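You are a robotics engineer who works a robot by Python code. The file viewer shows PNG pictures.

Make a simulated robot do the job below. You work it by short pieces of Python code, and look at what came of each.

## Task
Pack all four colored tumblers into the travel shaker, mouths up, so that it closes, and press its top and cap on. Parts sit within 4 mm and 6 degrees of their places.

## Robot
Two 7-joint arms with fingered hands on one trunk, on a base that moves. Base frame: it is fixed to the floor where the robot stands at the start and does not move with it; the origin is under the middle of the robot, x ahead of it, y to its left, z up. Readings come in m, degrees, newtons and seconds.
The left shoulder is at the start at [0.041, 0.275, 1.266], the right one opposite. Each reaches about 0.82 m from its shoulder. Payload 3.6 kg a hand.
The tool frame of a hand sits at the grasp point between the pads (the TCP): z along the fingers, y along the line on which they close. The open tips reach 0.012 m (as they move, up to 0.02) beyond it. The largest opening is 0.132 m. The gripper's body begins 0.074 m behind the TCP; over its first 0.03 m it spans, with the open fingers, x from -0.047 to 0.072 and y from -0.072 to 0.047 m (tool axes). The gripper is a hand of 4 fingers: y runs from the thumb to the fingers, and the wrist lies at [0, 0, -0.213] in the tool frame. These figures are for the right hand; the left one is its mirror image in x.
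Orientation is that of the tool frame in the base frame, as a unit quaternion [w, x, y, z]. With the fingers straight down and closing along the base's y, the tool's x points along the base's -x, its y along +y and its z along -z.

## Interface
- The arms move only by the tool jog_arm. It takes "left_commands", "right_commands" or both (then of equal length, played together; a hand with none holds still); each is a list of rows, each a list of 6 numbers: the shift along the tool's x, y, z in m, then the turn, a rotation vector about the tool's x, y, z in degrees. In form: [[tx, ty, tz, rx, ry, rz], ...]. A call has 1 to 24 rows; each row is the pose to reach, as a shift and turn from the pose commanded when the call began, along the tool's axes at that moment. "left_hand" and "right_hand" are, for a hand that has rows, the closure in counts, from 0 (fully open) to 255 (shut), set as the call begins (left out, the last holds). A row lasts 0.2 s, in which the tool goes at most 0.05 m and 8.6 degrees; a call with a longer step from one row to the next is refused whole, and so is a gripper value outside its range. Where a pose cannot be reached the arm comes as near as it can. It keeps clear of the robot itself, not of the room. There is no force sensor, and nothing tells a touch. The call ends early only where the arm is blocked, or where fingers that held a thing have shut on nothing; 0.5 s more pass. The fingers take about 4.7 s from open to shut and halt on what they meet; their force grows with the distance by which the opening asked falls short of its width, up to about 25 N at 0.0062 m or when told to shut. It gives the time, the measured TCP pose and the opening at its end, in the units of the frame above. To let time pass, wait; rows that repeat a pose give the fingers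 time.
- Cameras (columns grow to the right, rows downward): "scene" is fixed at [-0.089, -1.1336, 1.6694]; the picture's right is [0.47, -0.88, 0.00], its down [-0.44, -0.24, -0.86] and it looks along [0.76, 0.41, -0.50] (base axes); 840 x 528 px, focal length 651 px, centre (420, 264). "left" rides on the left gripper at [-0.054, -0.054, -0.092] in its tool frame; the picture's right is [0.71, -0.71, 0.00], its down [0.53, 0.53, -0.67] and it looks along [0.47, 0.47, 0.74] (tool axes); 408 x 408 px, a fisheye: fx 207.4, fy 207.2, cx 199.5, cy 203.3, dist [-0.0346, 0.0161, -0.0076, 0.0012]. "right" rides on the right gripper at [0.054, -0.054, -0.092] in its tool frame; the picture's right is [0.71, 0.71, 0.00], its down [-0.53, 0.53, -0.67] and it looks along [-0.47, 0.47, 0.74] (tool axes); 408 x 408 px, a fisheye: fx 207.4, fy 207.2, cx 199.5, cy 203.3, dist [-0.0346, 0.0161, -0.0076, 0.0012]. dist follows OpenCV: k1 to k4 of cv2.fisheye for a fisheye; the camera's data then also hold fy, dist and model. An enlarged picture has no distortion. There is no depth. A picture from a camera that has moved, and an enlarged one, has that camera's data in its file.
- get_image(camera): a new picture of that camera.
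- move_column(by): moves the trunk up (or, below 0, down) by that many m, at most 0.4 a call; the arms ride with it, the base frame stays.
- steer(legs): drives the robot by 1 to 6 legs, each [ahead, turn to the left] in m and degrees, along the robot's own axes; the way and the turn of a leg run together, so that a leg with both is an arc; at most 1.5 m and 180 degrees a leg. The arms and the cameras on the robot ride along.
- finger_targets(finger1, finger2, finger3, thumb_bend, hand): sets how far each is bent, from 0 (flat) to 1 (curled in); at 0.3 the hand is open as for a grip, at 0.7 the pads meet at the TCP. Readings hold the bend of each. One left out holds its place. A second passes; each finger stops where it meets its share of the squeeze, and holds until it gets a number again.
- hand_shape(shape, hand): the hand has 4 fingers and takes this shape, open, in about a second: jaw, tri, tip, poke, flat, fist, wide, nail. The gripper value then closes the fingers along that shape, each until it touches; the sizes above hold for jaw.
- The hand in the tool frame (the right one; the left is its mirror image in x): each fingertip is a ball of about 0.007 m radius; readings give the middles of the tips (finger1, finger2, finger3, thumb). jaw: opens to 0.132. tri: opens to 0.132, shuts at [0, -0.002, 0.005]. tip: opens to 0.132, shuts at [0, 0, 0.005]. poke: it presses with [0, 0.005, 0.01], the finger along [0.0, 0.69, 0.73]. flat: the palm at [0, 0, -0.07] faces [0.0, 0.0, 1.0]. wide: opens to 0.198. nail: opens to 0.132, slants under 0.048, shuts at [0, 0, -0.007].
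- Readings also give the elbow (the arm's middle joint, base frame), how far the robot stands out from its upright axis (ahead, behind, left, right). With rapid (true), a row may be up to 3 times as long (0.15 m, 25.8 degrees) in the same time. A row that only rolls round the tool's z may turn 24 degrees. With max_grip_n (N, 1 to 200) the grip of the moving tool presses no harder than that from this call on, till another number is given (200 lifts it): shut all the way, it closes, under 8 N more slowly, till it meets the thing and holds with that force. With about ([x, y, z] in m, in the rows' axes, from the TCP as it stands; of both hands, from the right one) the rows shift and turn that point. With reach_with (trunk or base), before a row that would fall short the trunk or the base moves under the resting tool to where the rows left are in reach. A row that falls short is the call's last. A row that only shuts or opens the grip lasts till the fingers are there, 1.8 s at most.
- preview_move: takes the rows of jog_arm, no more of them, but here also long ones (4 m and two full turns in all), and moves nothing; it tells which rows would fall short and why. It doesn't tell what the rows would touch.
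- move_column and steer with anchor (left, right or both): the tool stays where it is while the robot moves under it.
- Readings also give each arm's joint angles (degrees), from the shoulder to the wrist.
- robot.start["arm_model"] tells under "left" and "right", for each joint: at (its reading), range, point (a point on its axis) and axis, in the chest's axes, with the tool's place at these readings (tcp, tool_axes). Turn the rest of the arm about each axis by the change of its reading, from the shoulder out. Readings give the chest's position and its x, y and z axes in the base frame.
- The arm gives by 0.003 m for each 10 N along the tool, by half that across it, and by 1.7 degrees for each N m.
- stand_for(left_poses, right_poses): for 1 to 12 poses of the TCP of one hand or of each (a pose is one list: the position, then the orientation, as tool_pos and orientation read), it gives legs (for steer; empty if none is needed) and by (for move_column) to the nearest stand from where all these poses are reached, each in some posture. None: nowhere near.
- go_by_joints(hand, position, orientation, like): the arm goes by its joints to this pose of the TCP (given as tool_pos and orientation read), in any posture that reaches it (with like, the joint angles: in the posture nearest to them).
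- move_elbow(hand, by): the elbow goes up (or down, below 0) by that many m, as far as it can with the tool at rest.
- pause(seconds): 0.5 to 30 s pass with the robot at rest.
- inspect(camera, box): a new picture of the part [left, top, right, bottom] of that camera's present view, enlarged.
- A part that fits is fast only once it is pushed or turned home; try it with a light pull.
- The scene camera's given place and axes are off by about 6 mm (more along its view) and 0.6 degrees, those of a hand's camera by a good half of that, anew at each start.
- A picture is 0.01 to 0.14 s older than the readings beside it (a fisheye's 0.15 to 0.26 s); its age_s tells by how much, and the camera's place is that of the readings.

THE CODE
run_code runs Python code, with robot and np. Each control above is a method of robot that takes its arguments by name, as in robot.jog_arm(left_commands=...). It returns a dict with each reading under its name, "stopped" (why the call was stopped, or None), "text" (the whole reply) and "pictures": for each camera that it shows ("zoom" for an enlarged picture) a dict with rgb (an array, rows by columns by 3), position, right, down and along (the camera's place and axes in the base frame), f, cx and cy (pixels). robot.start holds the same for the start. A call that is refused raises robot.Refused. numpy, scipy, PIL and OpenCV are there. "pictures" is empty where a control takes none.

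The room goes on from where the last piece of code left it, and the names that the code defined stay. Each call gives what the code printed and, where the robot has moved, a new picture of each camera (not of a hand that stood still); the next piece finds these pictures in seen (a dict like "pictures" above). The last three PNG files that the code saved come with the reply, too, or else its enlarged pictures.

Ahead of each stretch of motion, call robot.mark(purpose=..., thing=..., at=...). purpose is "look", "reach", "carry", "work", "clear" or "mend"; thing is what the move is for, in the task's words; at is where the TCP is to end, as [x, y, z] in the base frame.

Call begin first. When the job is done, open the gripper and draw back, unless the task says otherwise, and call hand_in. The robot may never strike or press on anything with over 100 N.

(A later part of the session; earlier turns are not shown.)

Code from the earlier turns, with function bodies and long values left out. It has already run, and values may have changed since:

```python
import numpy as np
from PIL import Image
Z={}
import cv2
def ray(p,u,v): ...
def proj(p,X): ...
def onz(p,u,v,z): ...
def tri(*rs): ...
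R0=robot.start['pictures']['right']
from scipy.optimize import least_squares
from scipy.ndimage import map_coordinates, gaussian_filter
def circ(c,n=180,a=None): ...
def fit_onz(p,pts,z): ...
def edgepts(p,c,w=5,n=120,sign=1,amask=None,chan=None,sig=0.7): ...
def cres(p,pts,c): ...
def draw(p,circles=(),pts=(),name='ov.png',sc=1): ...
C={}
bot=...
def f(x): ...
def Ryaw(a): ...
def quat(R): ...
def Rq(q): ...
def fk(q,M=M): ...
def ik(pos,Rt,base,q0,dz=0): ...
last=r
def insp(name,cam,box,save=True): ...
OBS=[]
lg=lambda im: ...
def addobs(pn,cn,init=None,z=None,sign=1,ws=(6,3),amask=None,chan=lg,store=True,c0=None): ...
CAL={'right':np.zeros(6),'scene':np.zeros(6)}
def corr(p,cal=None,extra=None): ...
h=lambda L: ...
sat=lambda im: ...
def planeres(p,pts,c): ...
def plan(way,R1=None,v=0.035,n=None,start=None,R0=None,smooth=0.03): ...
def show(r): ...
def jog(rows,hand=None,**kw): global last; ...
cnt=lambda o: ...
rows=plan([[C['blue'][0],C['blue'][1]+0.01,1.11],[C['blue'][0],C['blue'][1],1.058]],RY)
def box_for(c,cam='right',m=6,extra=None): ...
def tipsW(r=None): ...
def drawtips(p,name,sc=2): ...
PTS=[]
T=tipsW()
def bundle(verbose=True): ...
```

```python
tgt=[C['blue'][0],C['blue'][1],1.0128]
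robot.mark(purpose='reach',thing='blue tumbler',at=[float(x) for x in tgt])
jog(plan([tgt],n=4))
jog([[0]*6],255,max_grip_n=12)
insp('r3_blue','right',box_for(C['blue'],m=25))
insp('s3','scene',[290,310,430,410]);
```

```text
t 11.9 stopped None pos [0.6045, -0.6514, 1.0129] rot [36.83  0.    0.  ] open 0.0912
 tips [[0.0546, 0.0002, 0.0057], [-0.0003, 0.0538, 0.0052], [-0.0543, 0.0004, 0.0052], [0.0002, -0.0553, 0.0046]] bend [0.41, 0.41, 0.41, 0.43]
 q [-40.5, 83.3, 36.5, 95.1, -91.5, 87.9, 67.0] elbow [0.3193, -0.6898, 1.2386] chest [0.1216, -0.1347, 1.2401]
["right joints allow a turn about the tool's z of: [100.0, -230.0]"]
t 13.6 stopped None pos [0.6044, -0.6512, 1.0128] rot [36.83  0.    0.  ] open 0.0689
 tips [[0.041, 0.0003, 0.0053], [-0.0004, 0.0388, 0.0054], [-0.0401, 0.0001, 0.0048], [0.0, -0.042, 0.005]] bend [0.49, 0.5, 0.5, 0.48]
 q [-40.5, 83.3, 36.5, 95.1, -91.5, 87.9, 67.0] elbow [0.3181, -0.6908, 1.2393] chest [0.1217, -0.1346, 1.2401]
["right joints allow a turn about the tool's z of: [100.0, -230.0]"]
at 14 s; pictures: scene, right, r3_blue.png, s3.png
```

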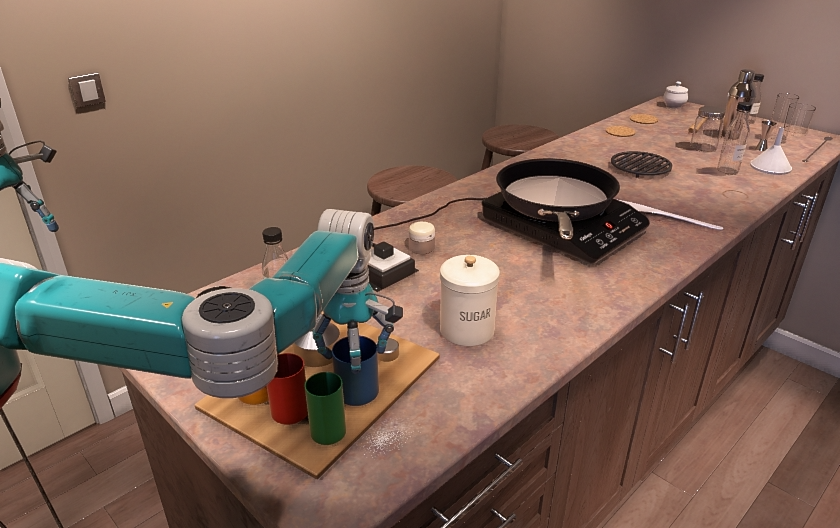

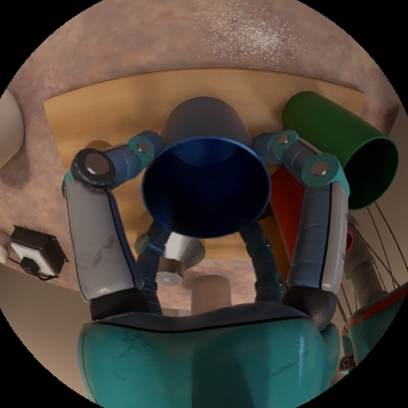

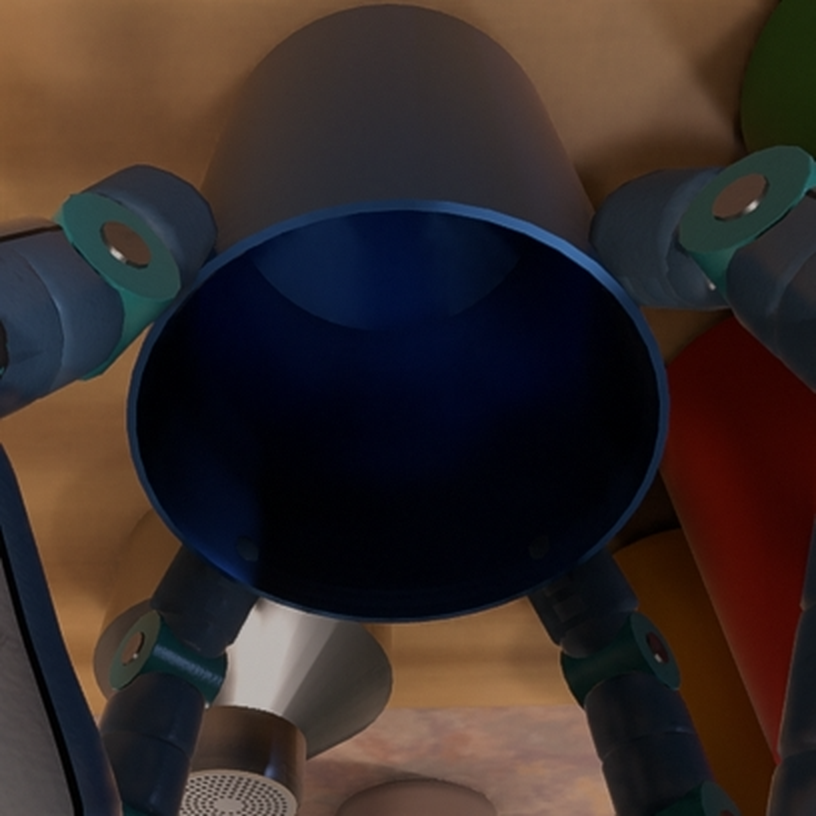

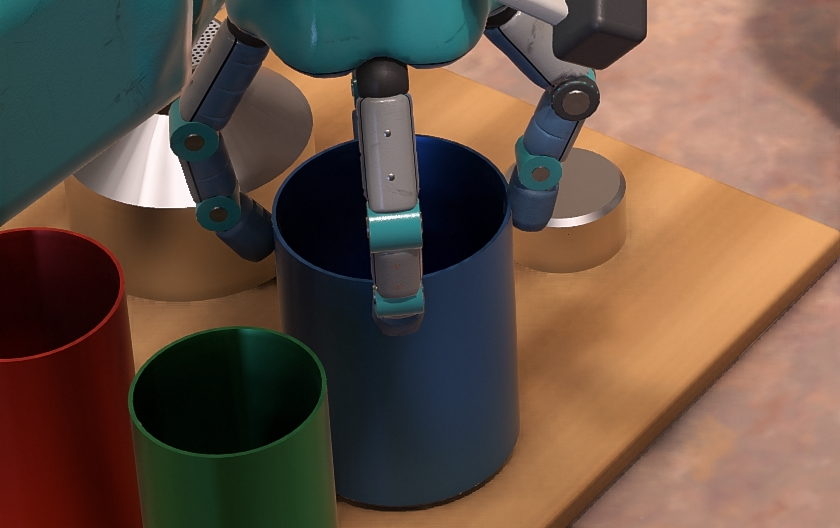

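```python
def fit_r(p,e,c):
    r=least_squares(lambda x:planeres(p,e,np.r_[x,c[3]])*1000,c[:3],x_scale=0.001,loss='soft_l1',f_scale=0.2);return np.r_[r.x,c[3]]
def edges(p,c,ws=(8,4,2),**kw):
    kw.setdefault('chan',lg)
    for w in ws:
        e=edgepts(p,c,w=w,**kw);c,_=fit_onz(p,e,c[2])
    rr=cres(p,e,c);return e[abs(rr)<1],c
p=corr(Z['r3_blue']);e,c=edges(p,C['blue']);cb_=fit_r(p,e,C['blue']);print(c.round(4),cb_.round(4),len(e))
off=cb_[:3]-np.array(last['right_tool_pos']);print('off',off.round(4))
a=np.array(last['right_tool_pos']);b=np.r_[C['shaker'][:2]-off[:2],1.099]
robot.mark(purpose='carry',thing='blue tumbler',at=[float(b[0]),float(b[1]),1.015])
rows=plan([[a[0],a[1],1.13],[b[0],b[1],1.13],b],v=0.03,smooth=0.025)
print(len(rows))
jog(rows)
insp('r4_blue','right',[125,75,285,245])
insp('r4_gap','right',[155,80,255,150])
insp('s4','scene',[160,220,290,360]);
```

```text
[ 0.6055 -0.6532  1.014   0.0356] [ 0.6056 -0.6529  1.0137  0.0357] 97
off [ 0.0012 -0.0017  0.0009]
21
t 18.1 stopped None pos [0.6285, -0.3296, 1.1] rot [36.83  0.    0.  ] open 0.0688
 tips [[0.041, 0.0003, 0.0053], [-0.0004, 0.0388, 0.0054], [-0.0401, 0.0001, 0.0048], [0.0, -0.042, 0.005]] bend [0.49, 0.5, 0.5, 0.48]
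 q [-47.9, 134.9, 43.3, 108.6, -60.3, 66.8, 109.5] elbow [0.4554, -0.5394, 1.4136] chest [0.122, -0.1339, 1.24]
["right joints allow a turn about the tool's z of: [70.0, -280.0]"]
at 18 s; pictures: scene, right, r4_blue.png, r4_gap.png, s4.png
```

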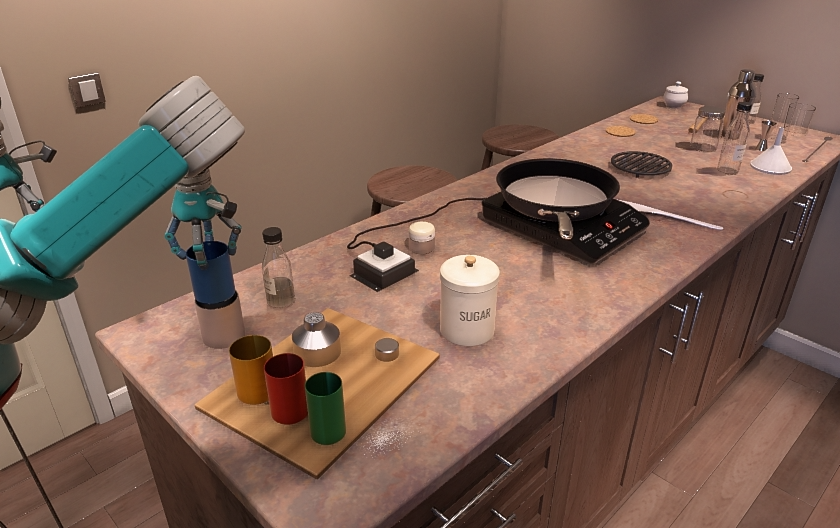

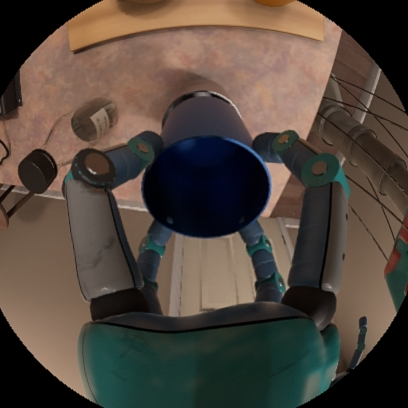

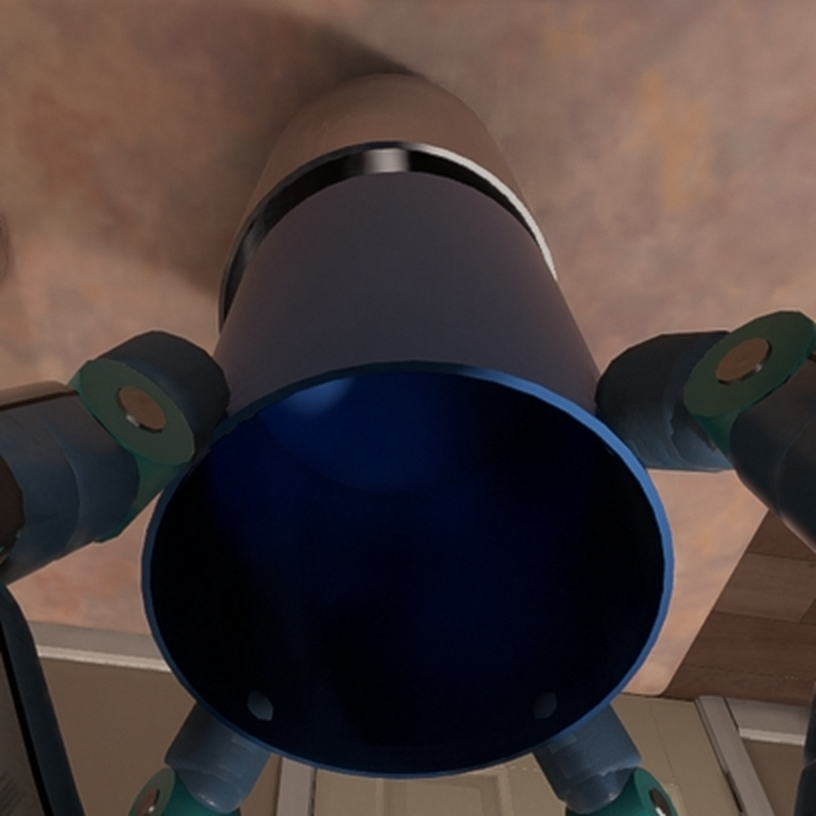

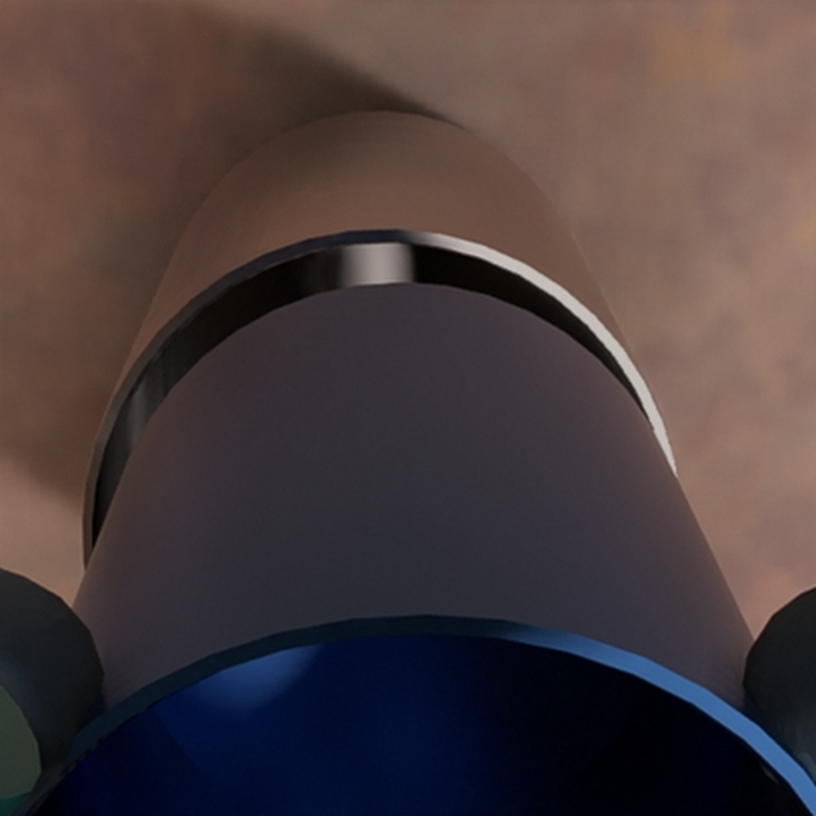

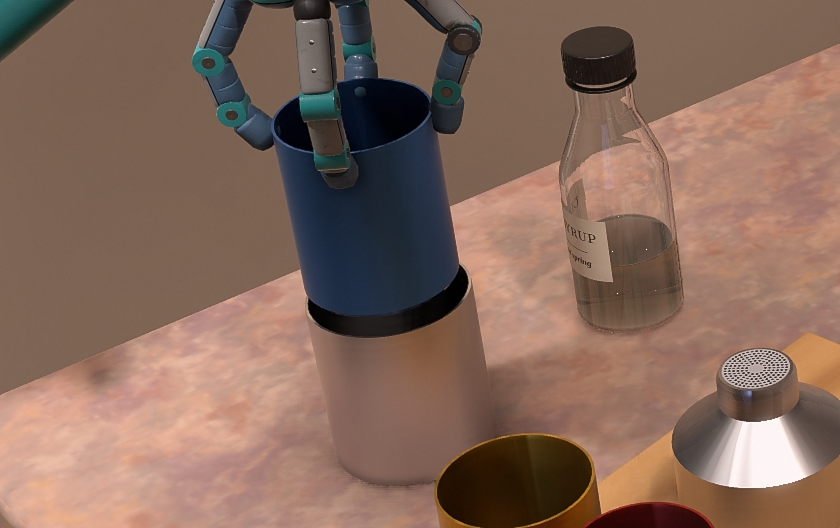

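```python
def snap(p,pts,w=2.0):
    # refine hand-picked polyline to nearest strong colour edge
    from scipy.interpolate import splprep,splev
    pts=np.array(pts,float);tck,_=splprep(pts.T,s=0,k=min(3,len(pts)-1));u=np.linspace(0,1,60)
    P=np.array(splev(u,tck)).T;D=np.array(splev(u,tck,der=1)).T;D/=np.linalg.norm(D,axis=1)[:,None]
    img=gaussian_filter(p['rgb'].astype(float),(0.6,0.6,0));out=[]
    for q,t in zip(P,D):
        nn=np.array([t[1],-t[0]]);s=np.arange(-w-1,w+1.01,0.1);Q=q+s[:,None]*nn
        v=np.array([map_coordinates(img[...,k],[Q[:,1]-.5,Q[:,0]-.5],order=1) for k in range(3)])
        d=np.linalg.norm(gaussian_filter(np.gradient(v,axis=1),(0,4)),axis=0)[10:-10];j=np.argmax(d)
        if 0<j<len(d)-1: out.append(Q[10+j])
    return np.array(out)
def fitxy(obs,c,free=(0,1)):
    free=list(free)
    def f(x):
        cc=np.array(c,float);cc[free]=x
        return np.concatenate([planeres(p,e,cc)*1000 for p,e in obs])
    r=least_squares(f,np.array(c)[free],x_scale=0.001,loss='soft_l1',f_scale=0.15);cc=np.array(c,float);cc[free]=r.x
    return cc,np.median(abs(r.fun)).round(2)
p=corr(Z['r4_gap'])
es=snap(p,h([(95,520),(112,440),(150,366),(200,309),(260,268),(330,247),(385,243),(450,250),(520,277),(580,325),(630,385)]))
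eb=snap(p,h([(150,422),(200,361),(260,315),(330,290),(390,284),(450,288),(520,311),(580,350),(625,394)]))
p2=corr(Z['r4_blue']);e,c=edges(p2,np.r_[np.array(last['right_tool_pos'])+off,0.0357]);rim=fit_r(p2,e,np.r_[c[:3],0.0357]);print('rim',rim.round(4))
print('shaker',*fitxy([(p,es)],C['shaker']),*fitxy([(p,es)],C['shaker'],(0,1,3)))
cb0=np.r_[rim[:2],rim[2]-0.0886,0.0369]
print('bottom',*fitxy([(p,eb)],cb0),*fitxy([(p,eb)],cb0,(0,1,3)))
insp('s4b','scene',[150,236,290,324],False);ps=corr(Z['s4b'])
draw(ps,[rim,fitxy([(p,eb)],cb0)[0],fitxy([(p,es)],C['shaker'])[0]],name='a.png',sc=2)
draw(p,[fitxy([(p,eb)],cb0)[0],fitxy([(p,es)],C['shaker'])[0]],[es,eb],name='b.png',sc=3)
```

```text
rim [ 0.629  -0.3316  1.1004  0.0357]
shaker [ 0.63027543 -0.33230004  1.00087065  0.03825018] 0.09 [ 0.63030328 -0.33243494  1.00087065  0.03813986] 0.09
bottom [ 0.62872288 -0.33174485  1.01180081  0.0369    ] 0.04 [ 0.62873878 -0.33192026  1.01180081  0.03673638] 0.03
at 18 s; pictures: a.png, b.png
```

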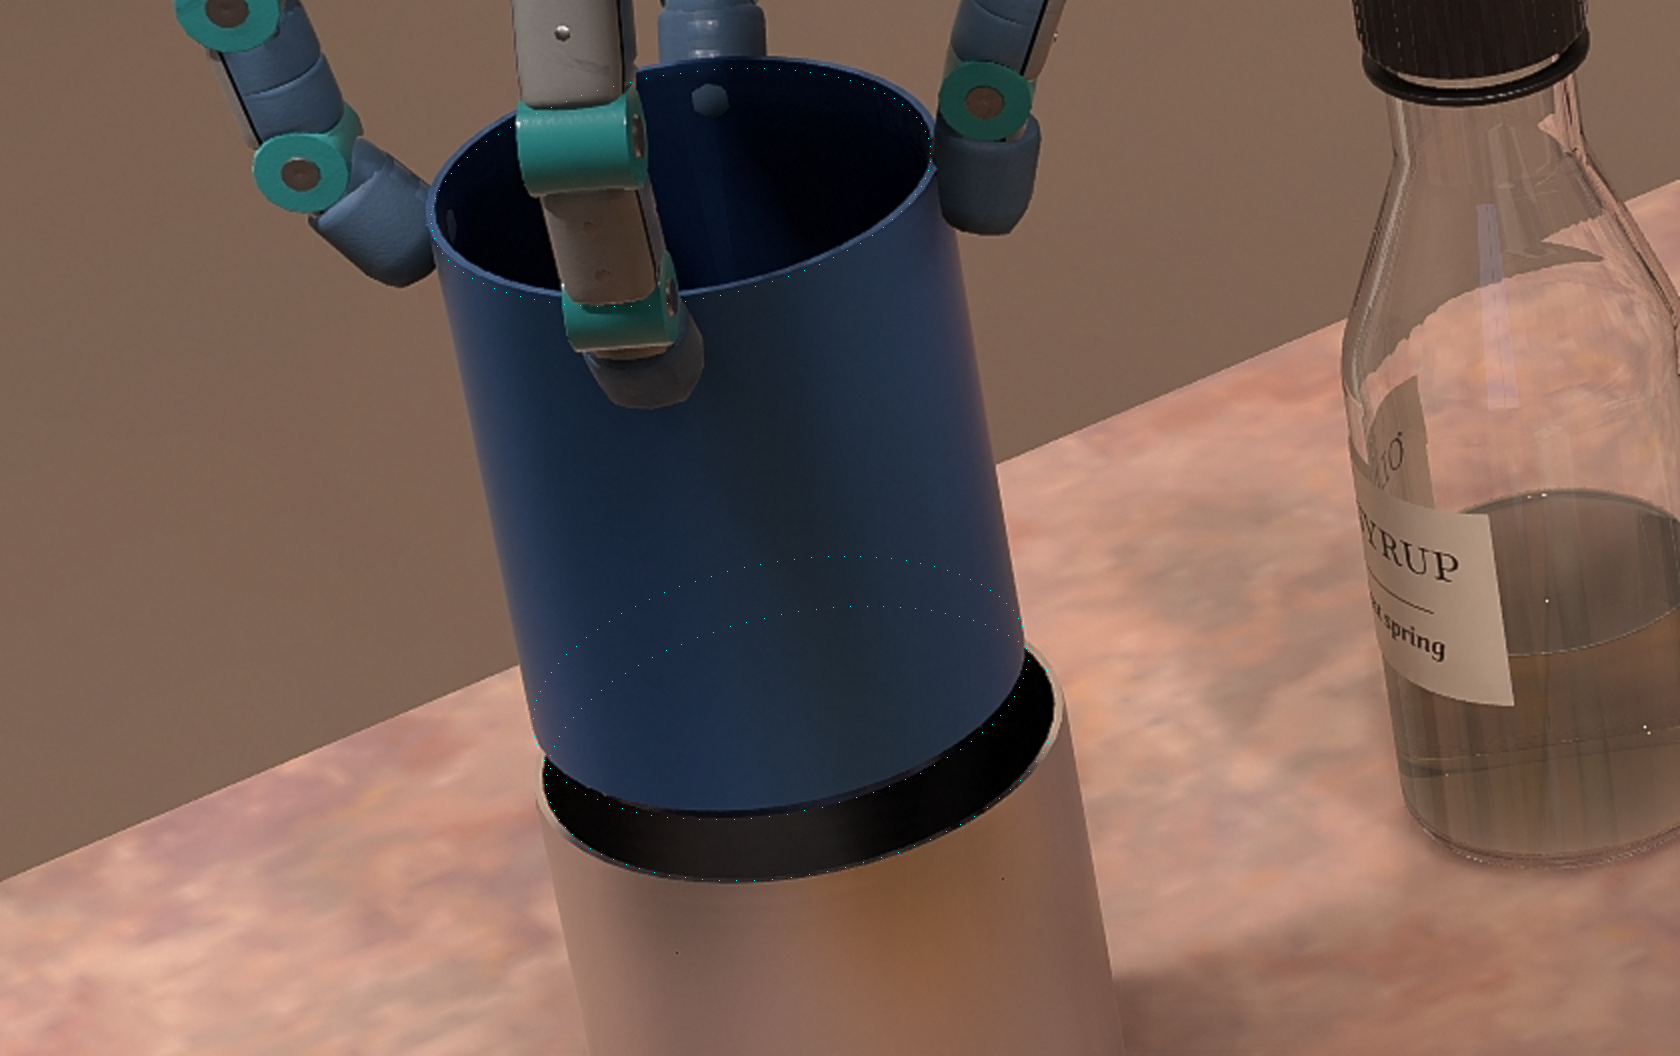

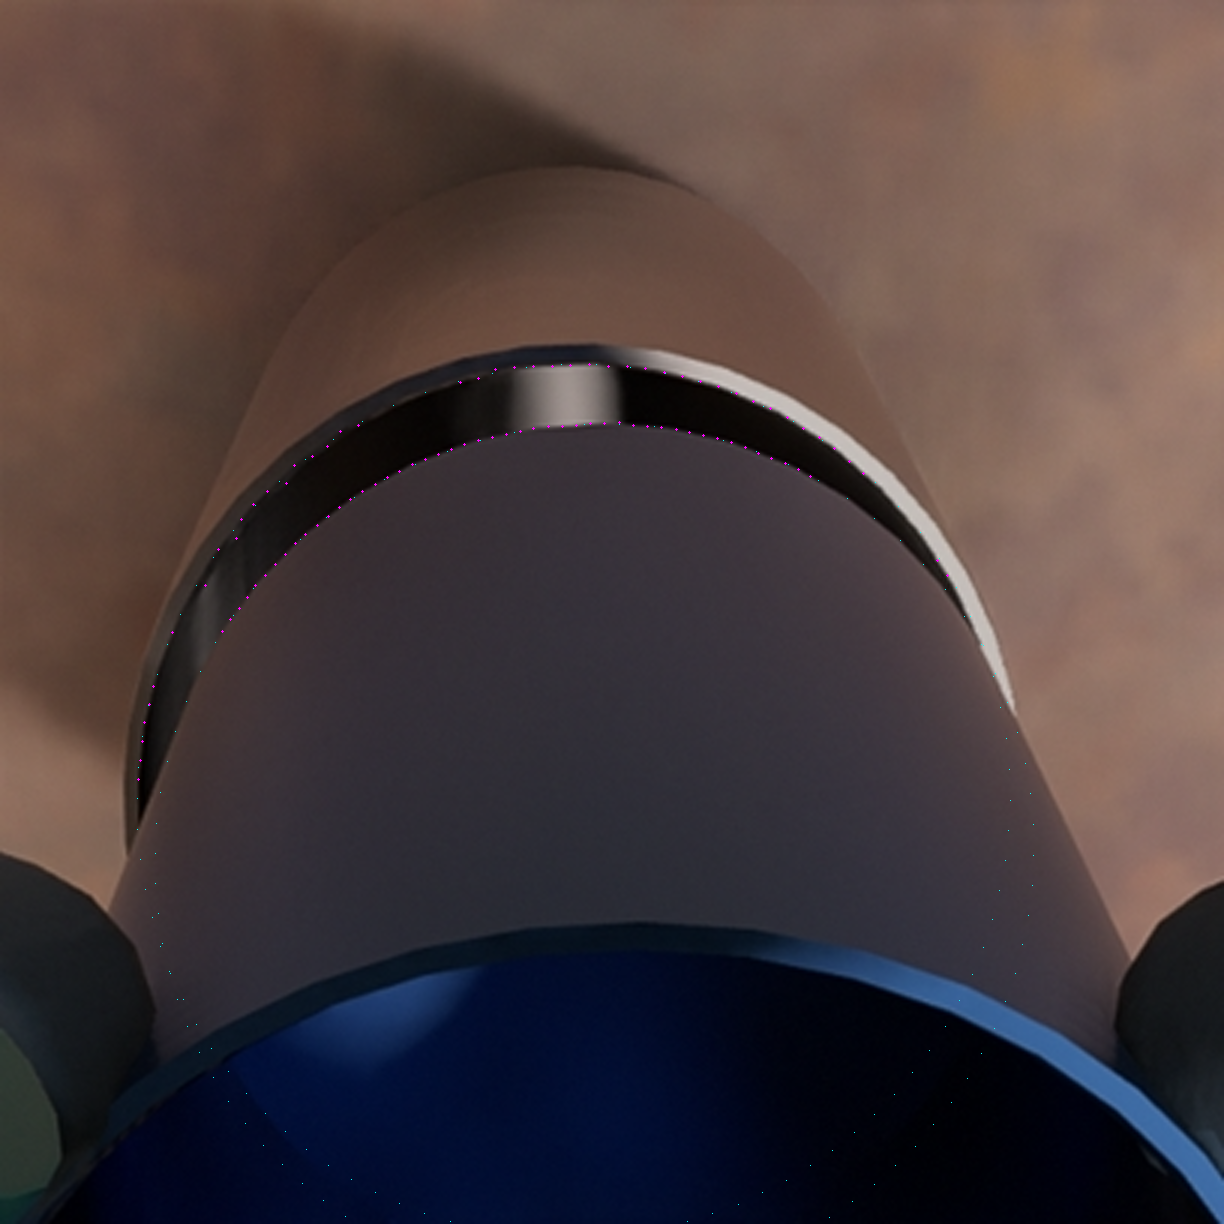

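```python
def rel(ds):
    R=Rq(last['right_orientation'])
    return [[float(x) for x in np.r_[R.T@np.array(d,float),0,0,0]] for d in ds]
dx,dy=0.0014,-0.0005
jog(rel([[dx,dy,-z] for z in (0.002,0.005,0.008,0.012,0.017,0.023,0.03)]))
insp('r5_gap','right',[145,85,265,165])
insp('s5','scene',[150,250,290,350]);
```

```text
t 20.0 stopped None pos [0.6288, -0.3298, 1.0682] rot [36.83  0.11  0.04] open 0.0688
 tips [[0.0421, 0.0004, 0.0052], [-0.0004, 0.0388, 0.0054], [-0.0401, 0.0001, 0.0048], [0.0, -0.042, 0.005]] bend [0.49, 0.5, 0.5, 0.48]
 q [-53.0, 136.1, 43.5, 109.0, -62.9, 62.1, 110.4] elbow [0.4697, -0.5344, 1.4124] chest [0.1218, -0.1336, 1.2404]
["right joints allow a turn about the tool's z of: [70.0, -280.0]"]
at 20 s; pictures: scene, right, r5_gap.png, s5.png
```

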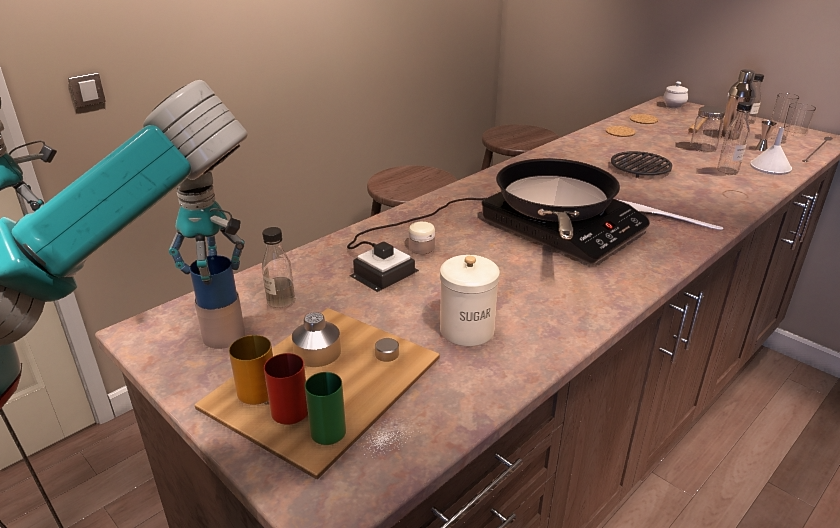

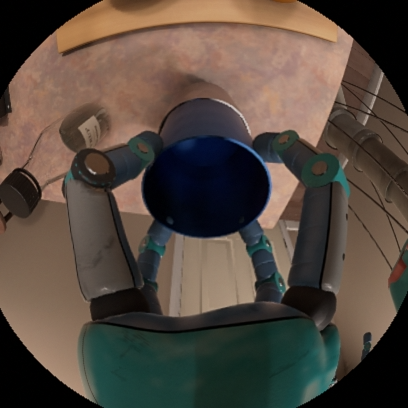

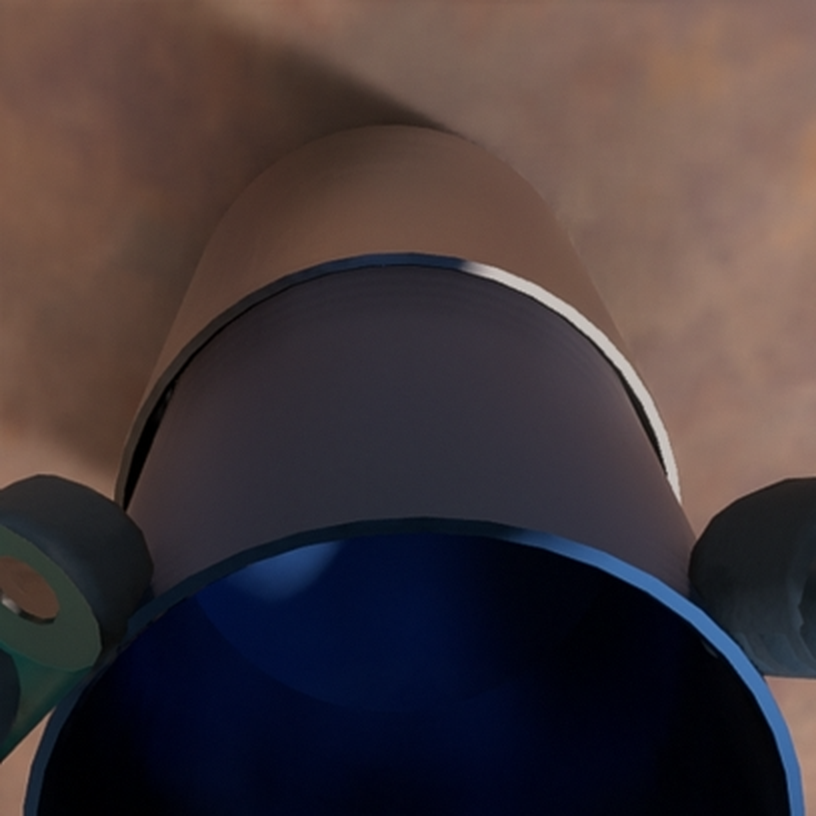

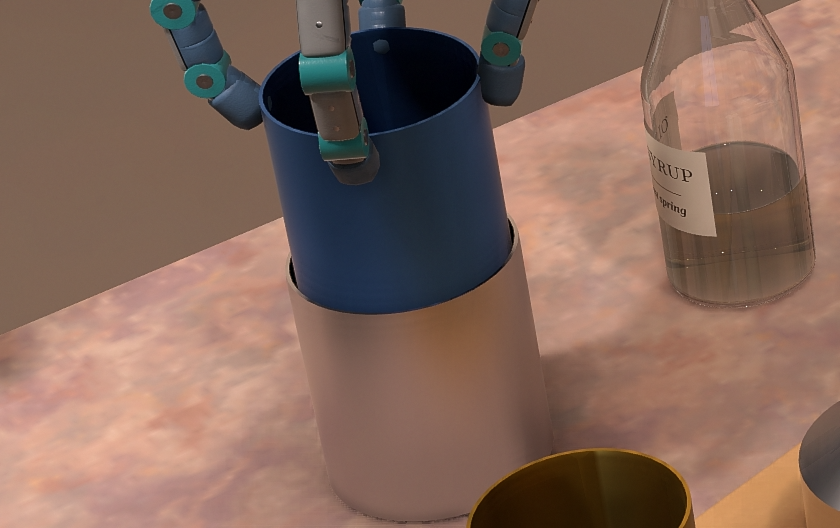

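```python
jog(rel([[0.0003,0.0002,-z] for z in (0.006,0.016,0.027,0.037,0.045,0.051,0.054)]))
insp('s6','scene',[150,265,290,353]);
```

```text
t 21.9 stopped None pos [0.63, -0.33, 1.0147] rot [36.83  0.11  0.04] open 0.0688
 tips [[0.0421, 0.0004, 0.0052], [-0.0004, 0.0388, 0.0054], [-0.0401, 0.0001, 0.0048], [0.0, -0.042, 0.005]] bend [0.49, 0.5, 0.5, 0.48]
 q [-59.7, 140.3, 40.7, 108.9, -65.5, 52.4, 111.7] elbow [0.4883, -0.5174, 1.3985] chest [0.1217, -0.1335, 1.2404]
["right joints allow a turn about the tool's z of: [60.0, -280.0]"]
at 22 s; pictures: scene, right, s6.png
```

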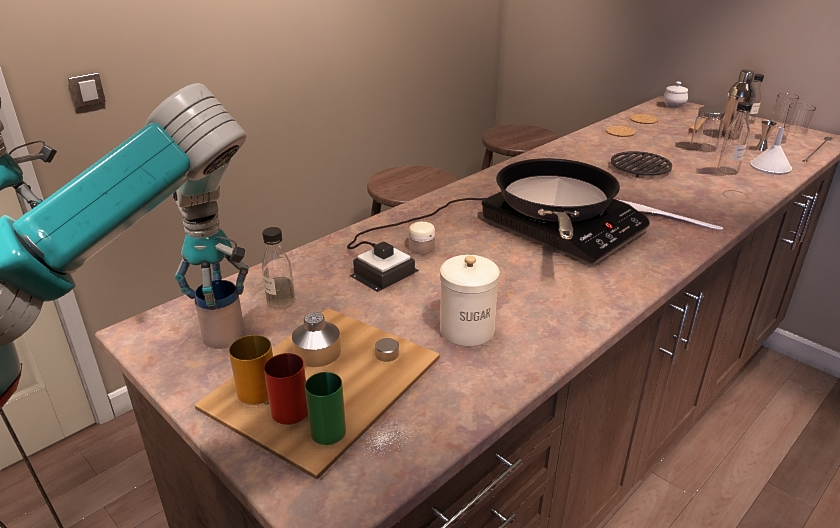

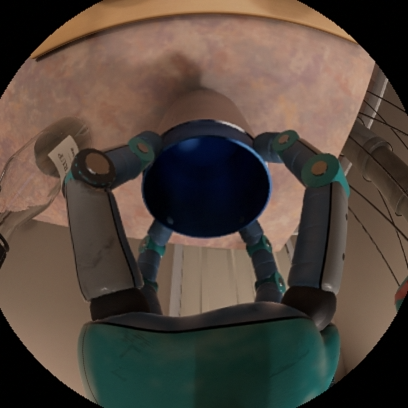

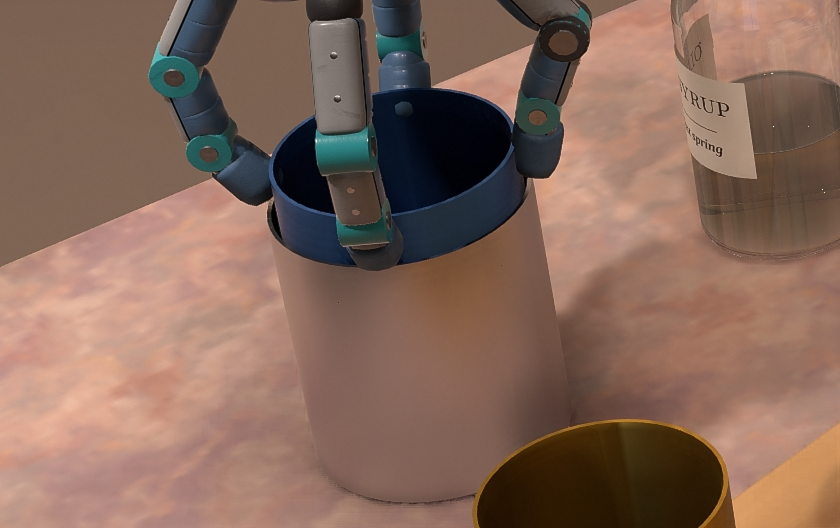

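```python
robot.mark(purpose='clear',thing='blue tumbler',at=[0.63,-0.33,1.014])
jog(rel([[0,0,-0.001]]*3),cnt(0.094))
insp('s7','scene',[150,265,290,353])
assert last['right_opening']>0.082
a=np.array(last['right_tool_pos']);b=np.r_[C['yellow'][:2]-off[:2]*0.7,C['yellow'][2]-0.0002]
robot.mark(purpose='reach',thing='yellow tumbler',at=[float(x) for x in b])
jog(plan([[a[0],a[1],1.065],[b[0],b[1],1.065],b],v=0.03,smooth=0.02))
insp('r8_y','right',[125,85,285,245])
insp('r8_sh','right',box_for(C['shaker'],m=10));
```

```text
t 23.0 stopped None pos [0.6299, -0.3302, 1.0143] rot [36.98  0.    0.  ] open 0.0904
 tips [[0.0528, -0.0001, 0.0048], [0.0002, 0.0524, 0.0046], [-0.0533, 0.0004, 0.0051], [0.0001, -0.0528, 0.0049]] bend [0.42, 0.42, 0.42, 0.44]
 q [-59.7, 140.3, 40.7, 108.9, -65.6, 52.3, 111.7] elbow [0.4883, -0.5174, 1.3985] chest [0.1217, -0.1335, 1.2404]
["right joints allow a turn about the tool's z of: [60.0, -280.0]"]
t 25.8 stopped None pos [0.5252, -0.5013, 1.0163] rot [36.83  0.11  0.04] open 0.0913
 tips [[0.0536, -0.0001, 0.0048], [0.0002, 0.0524, 0.0046], [-0.0537, 0.0002, 0.0045], [-0.0004, -0.0538, 0.0041]] bend [0.41, 0.42, 0.42, 0.43]
 q [-47.3, 84.9, 40.2, 129.9, -91.8, 85.3, 100.8] elbow [0.3102, -0.6943, 1.2559] chest [0.1213, -0.1333, 1.2408]
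["right joints allow a turn about the tool's z of: [70.0, -270.0]"]
at 26 s; pictures: scene, right, s7.png, r8_y.png, r8_sh.png
```

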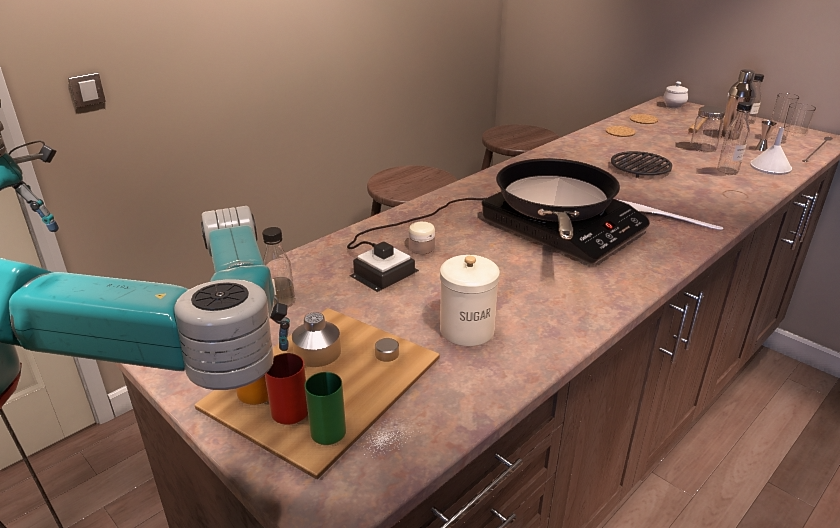

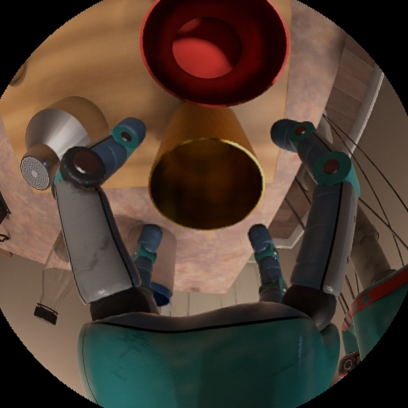

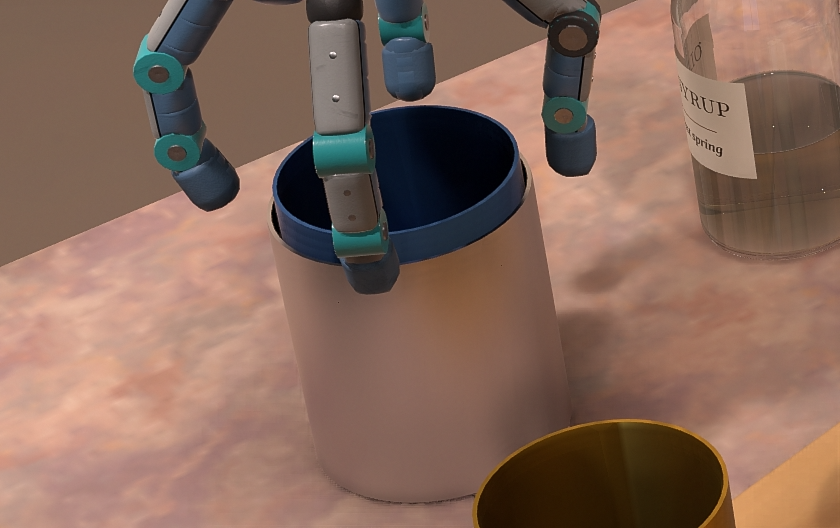

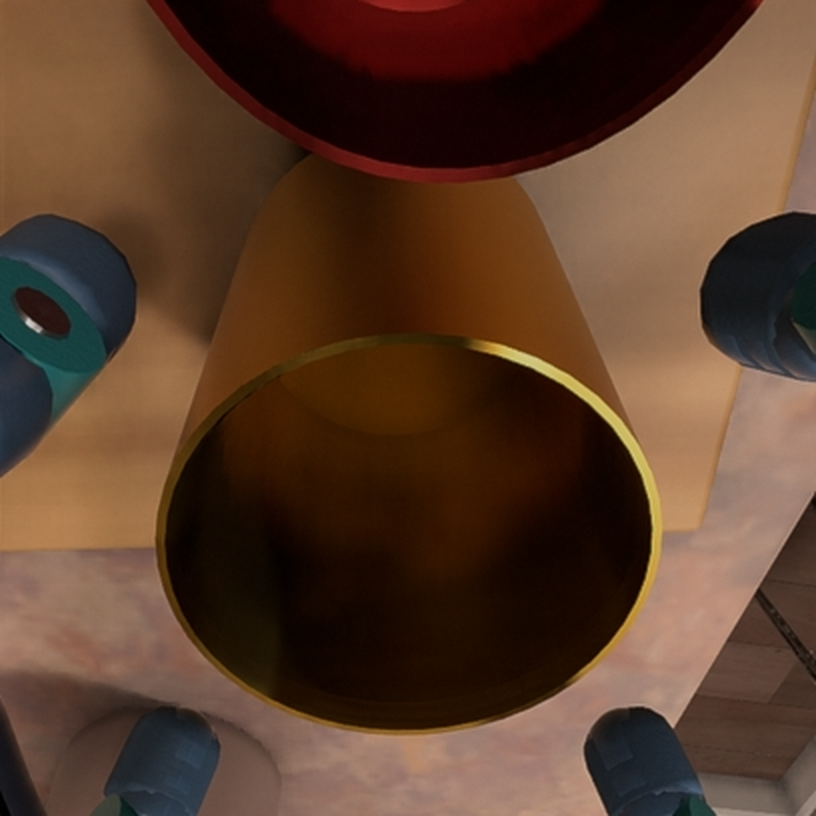

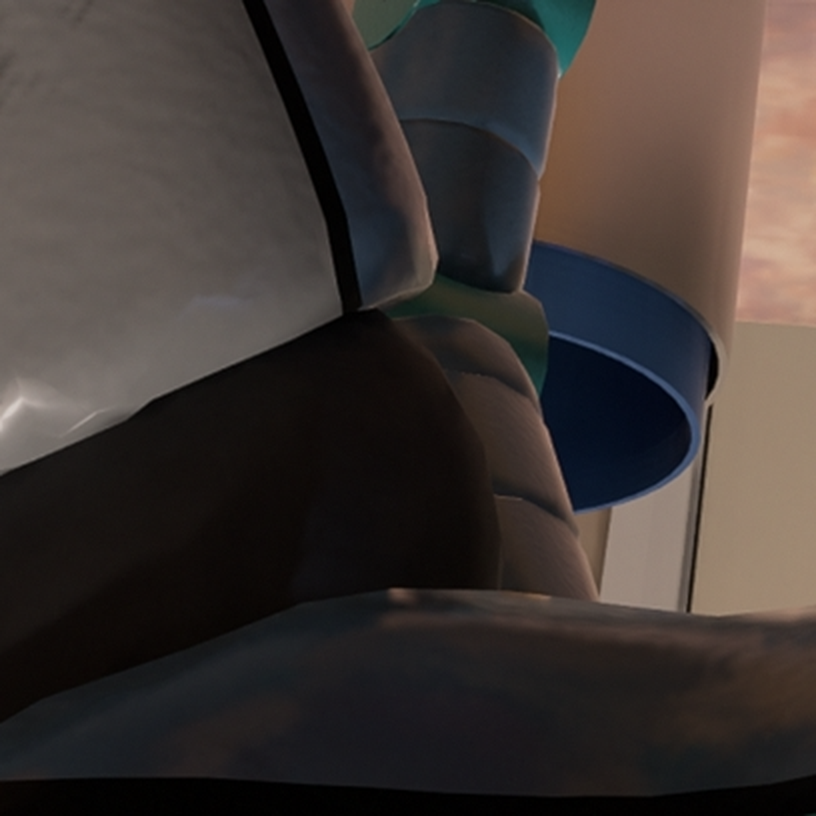

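```python
p=corr(Z['s7']);c=fit_onz(p,[(277,185),(420,107),(517,152),(420,222)],1.011)[0]
e,c=edges(p,c,ws=(3,2),amask=lambda u,v:not 305<u<390);print('blue in (scene)',c.round(4),fitxy([(p,e)],np.r_[C['shaker'][:2],1.011,0.0357],(0,2)))
p=corr(Z['r1_shaker']);print('floor',fitxy([(p,h([(242,422),(270,463),(300,490),(420,523),(500,512),(560,470)]))],np.r_[C['shaker'][:2],0.92,0.0383],(2,)))
p=corr(Z['s_shaker']);print('counter',fitxy([(p,np.array([(270,418),(300,435),(350,443),(400,437)],float))],np.r_[C['shaker'][:2],0.92,0.0395],(2,)))
p=corr(Z['s_cups'])
for k in bot: print(k,C[k][2].round(4),fitxy([(p,h(bot[k]))],np.r_[C[k][:2],0.925,C[k][3]+0.0012],(2,))[0][2].round(4))
p=corr(Z['r1_yellow']);print('yellow floor',fitxy([(p,h([(250,388),(300,363),(340,361),(400,402),(433,500),(415,600),(360,672),(300,686)]))],np.r_[C['yellow'][:2],0.93,0.0323],(0,1,2)))
p=corr(Z['r8_y']);e,c=edges(p,C['yellow']);cy_=fit_r(p,e,C['yellow']);print('yellow',cy_.round(4),(cy_[:3]-last['right_tool_pos']).round(4))
jog([[0]*6],255,max_grip_n=12)
insp('r9_y','right',[125,85,285,245])
p=corr(Z['r9_y']);e,c=edges(p,C['yellow']);cy_=fit_r(p,e,C['yellow']);print('yellow',cy_.round(4),(cy_[:3]-last['right_tool_pos']).round(4))
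```

```text
blue in (scene) [ 0.6301 -0.3324  1.011   0.0353] (array([ 0.63097696, -0.33128378,  1.01000551,  0.0357    ]), np.float64(0.28))
floor (array([ 0.63053333, -0.33128378,  0.91619333,  0.0383    ]), np.float64(0.23))
counter (array([ 0.63053333, -0.33128378,  0.91133432,  0.0395    ]), np.float64(0.22))
yellow 1.0173 0.9249
red 1.0199 0.9243
green 1.023 0.9248
blue 1.014 0.9245
yellow floor (array([ 0.52746459, -0.50319455,  0.92347123,  0.0323    ]), np.float64(0.09))
yellow [ 0.526  -0.5033  1.0148  0.0323] [ 0.0008 -0.002  -0.0015]
t 27.8 stopped None pos [0.5262, -0.5, 1.0163] rot [36.83  0.    0.  ] open 0.0628
 tips [[0.0373, -0.0003, 0.0048], [-0.0005, 0.0361, 0.0052], [-0.0371, 0.0, 0.0047], [0.0006, -0.0384, 0.005]] bend [0.51, 0.52, 0.52, 0.5]
 q [-47.3, 85.0, 40.1, 129.8, -91.8, 85.2, 100.9] elbow [0.3102, -0.6943, 1.2559] chest [0.1214, -0.1334, 1.2408]
["right joints allow a turn about the tool's z of: [70.0, -270.0]"]
yellow [ 0.5284 -0.5034  1.0167  0.0323] [ 0.0022 -0.0034  0.0004]
at 28 s; pictures: scene, right, r9_y.png
```

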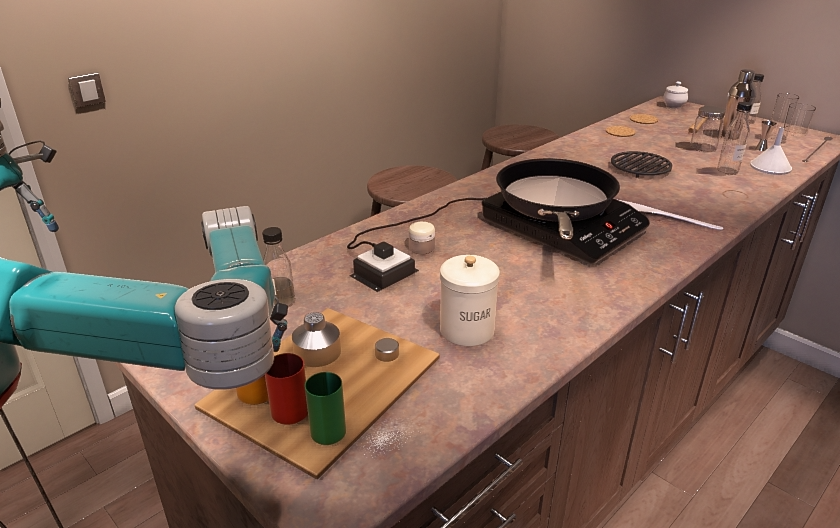

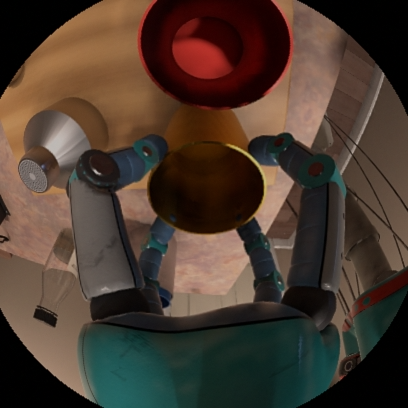

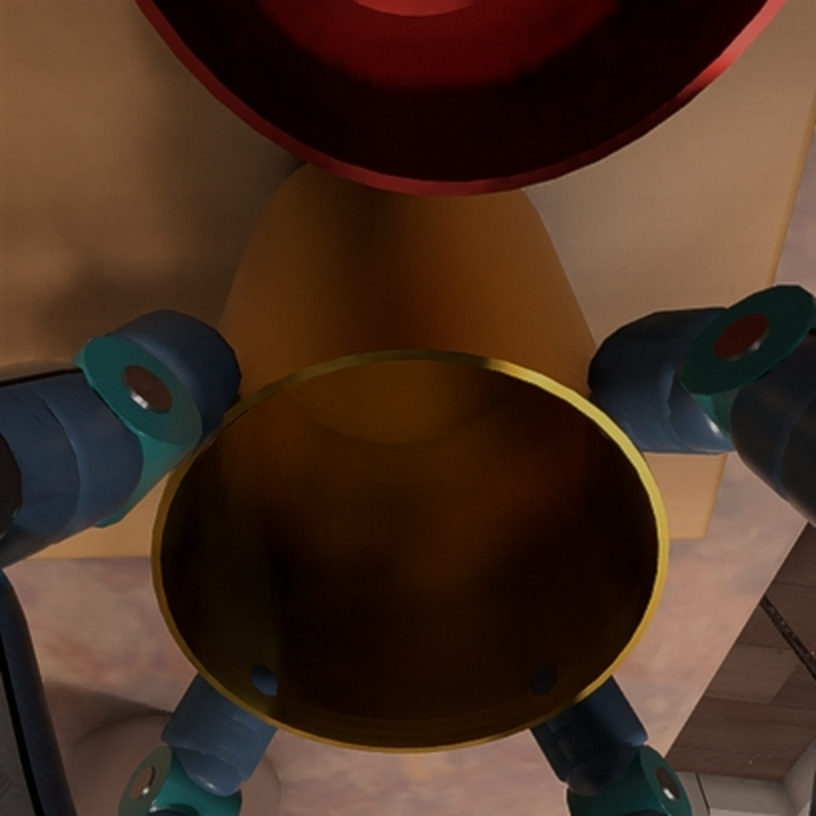

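```python
import time
def ease(rows):
    r=np.array(rows);return [list(map(float,x)) for x in np.vstack([r[:-1],r[-2]+0.75*(r[-1]-r[-2]),r[-1]])]
off=cy_[:3]-np.array(last['right_tool_pos'])
a=np.array(last['right_tool_pos']);b=np.r_[np.array([0.6309,-0.3318])-off[:2],1.114]
robot.mark(purpose='carry',thing='yellow tumbler',at=[float(b[0]),float(b[1]),1.022])
rows=ease(plan([[a[0],a[1],1.145],[b[0],b[1],1.145],b],v=0.03,smooth=0.025));print(len(rows))
jog(rows);time.sleep(0.5)
insp('r10','right',[125,75,285,245])
insp('r10_gap','right',[155,80,255,150])
insp('s10','scene',[150,232,290,320]);
```

```text
17
t 31.4 stopped None pos [0.6285, -0.329, 1.1148] rot [36.83  0.07 -0.22] open 0.0627
 tips [[0.0373, -0.0003, 0.0048], [-0.0005, 0.0361, 0.0052], [-0.0371, 0.0, 0.0047], [0.0006, -0.0384, 0.005]] bend [0.51, 0.52, 0.52, 0.5]
 q [-49.9, 133.2, 48.5, 107.8, -61.3, 70.9, 110.2] elbow [0.4547, -0.5439, 1.4096] chest [0.1217, -0.1329, 1.2409]
["right joints allow a turn about the tool's z of: [70.0, -280.0]"]
at 31 s; pictures: scene, right, r10.png, r10_gap.png, s10.png
```

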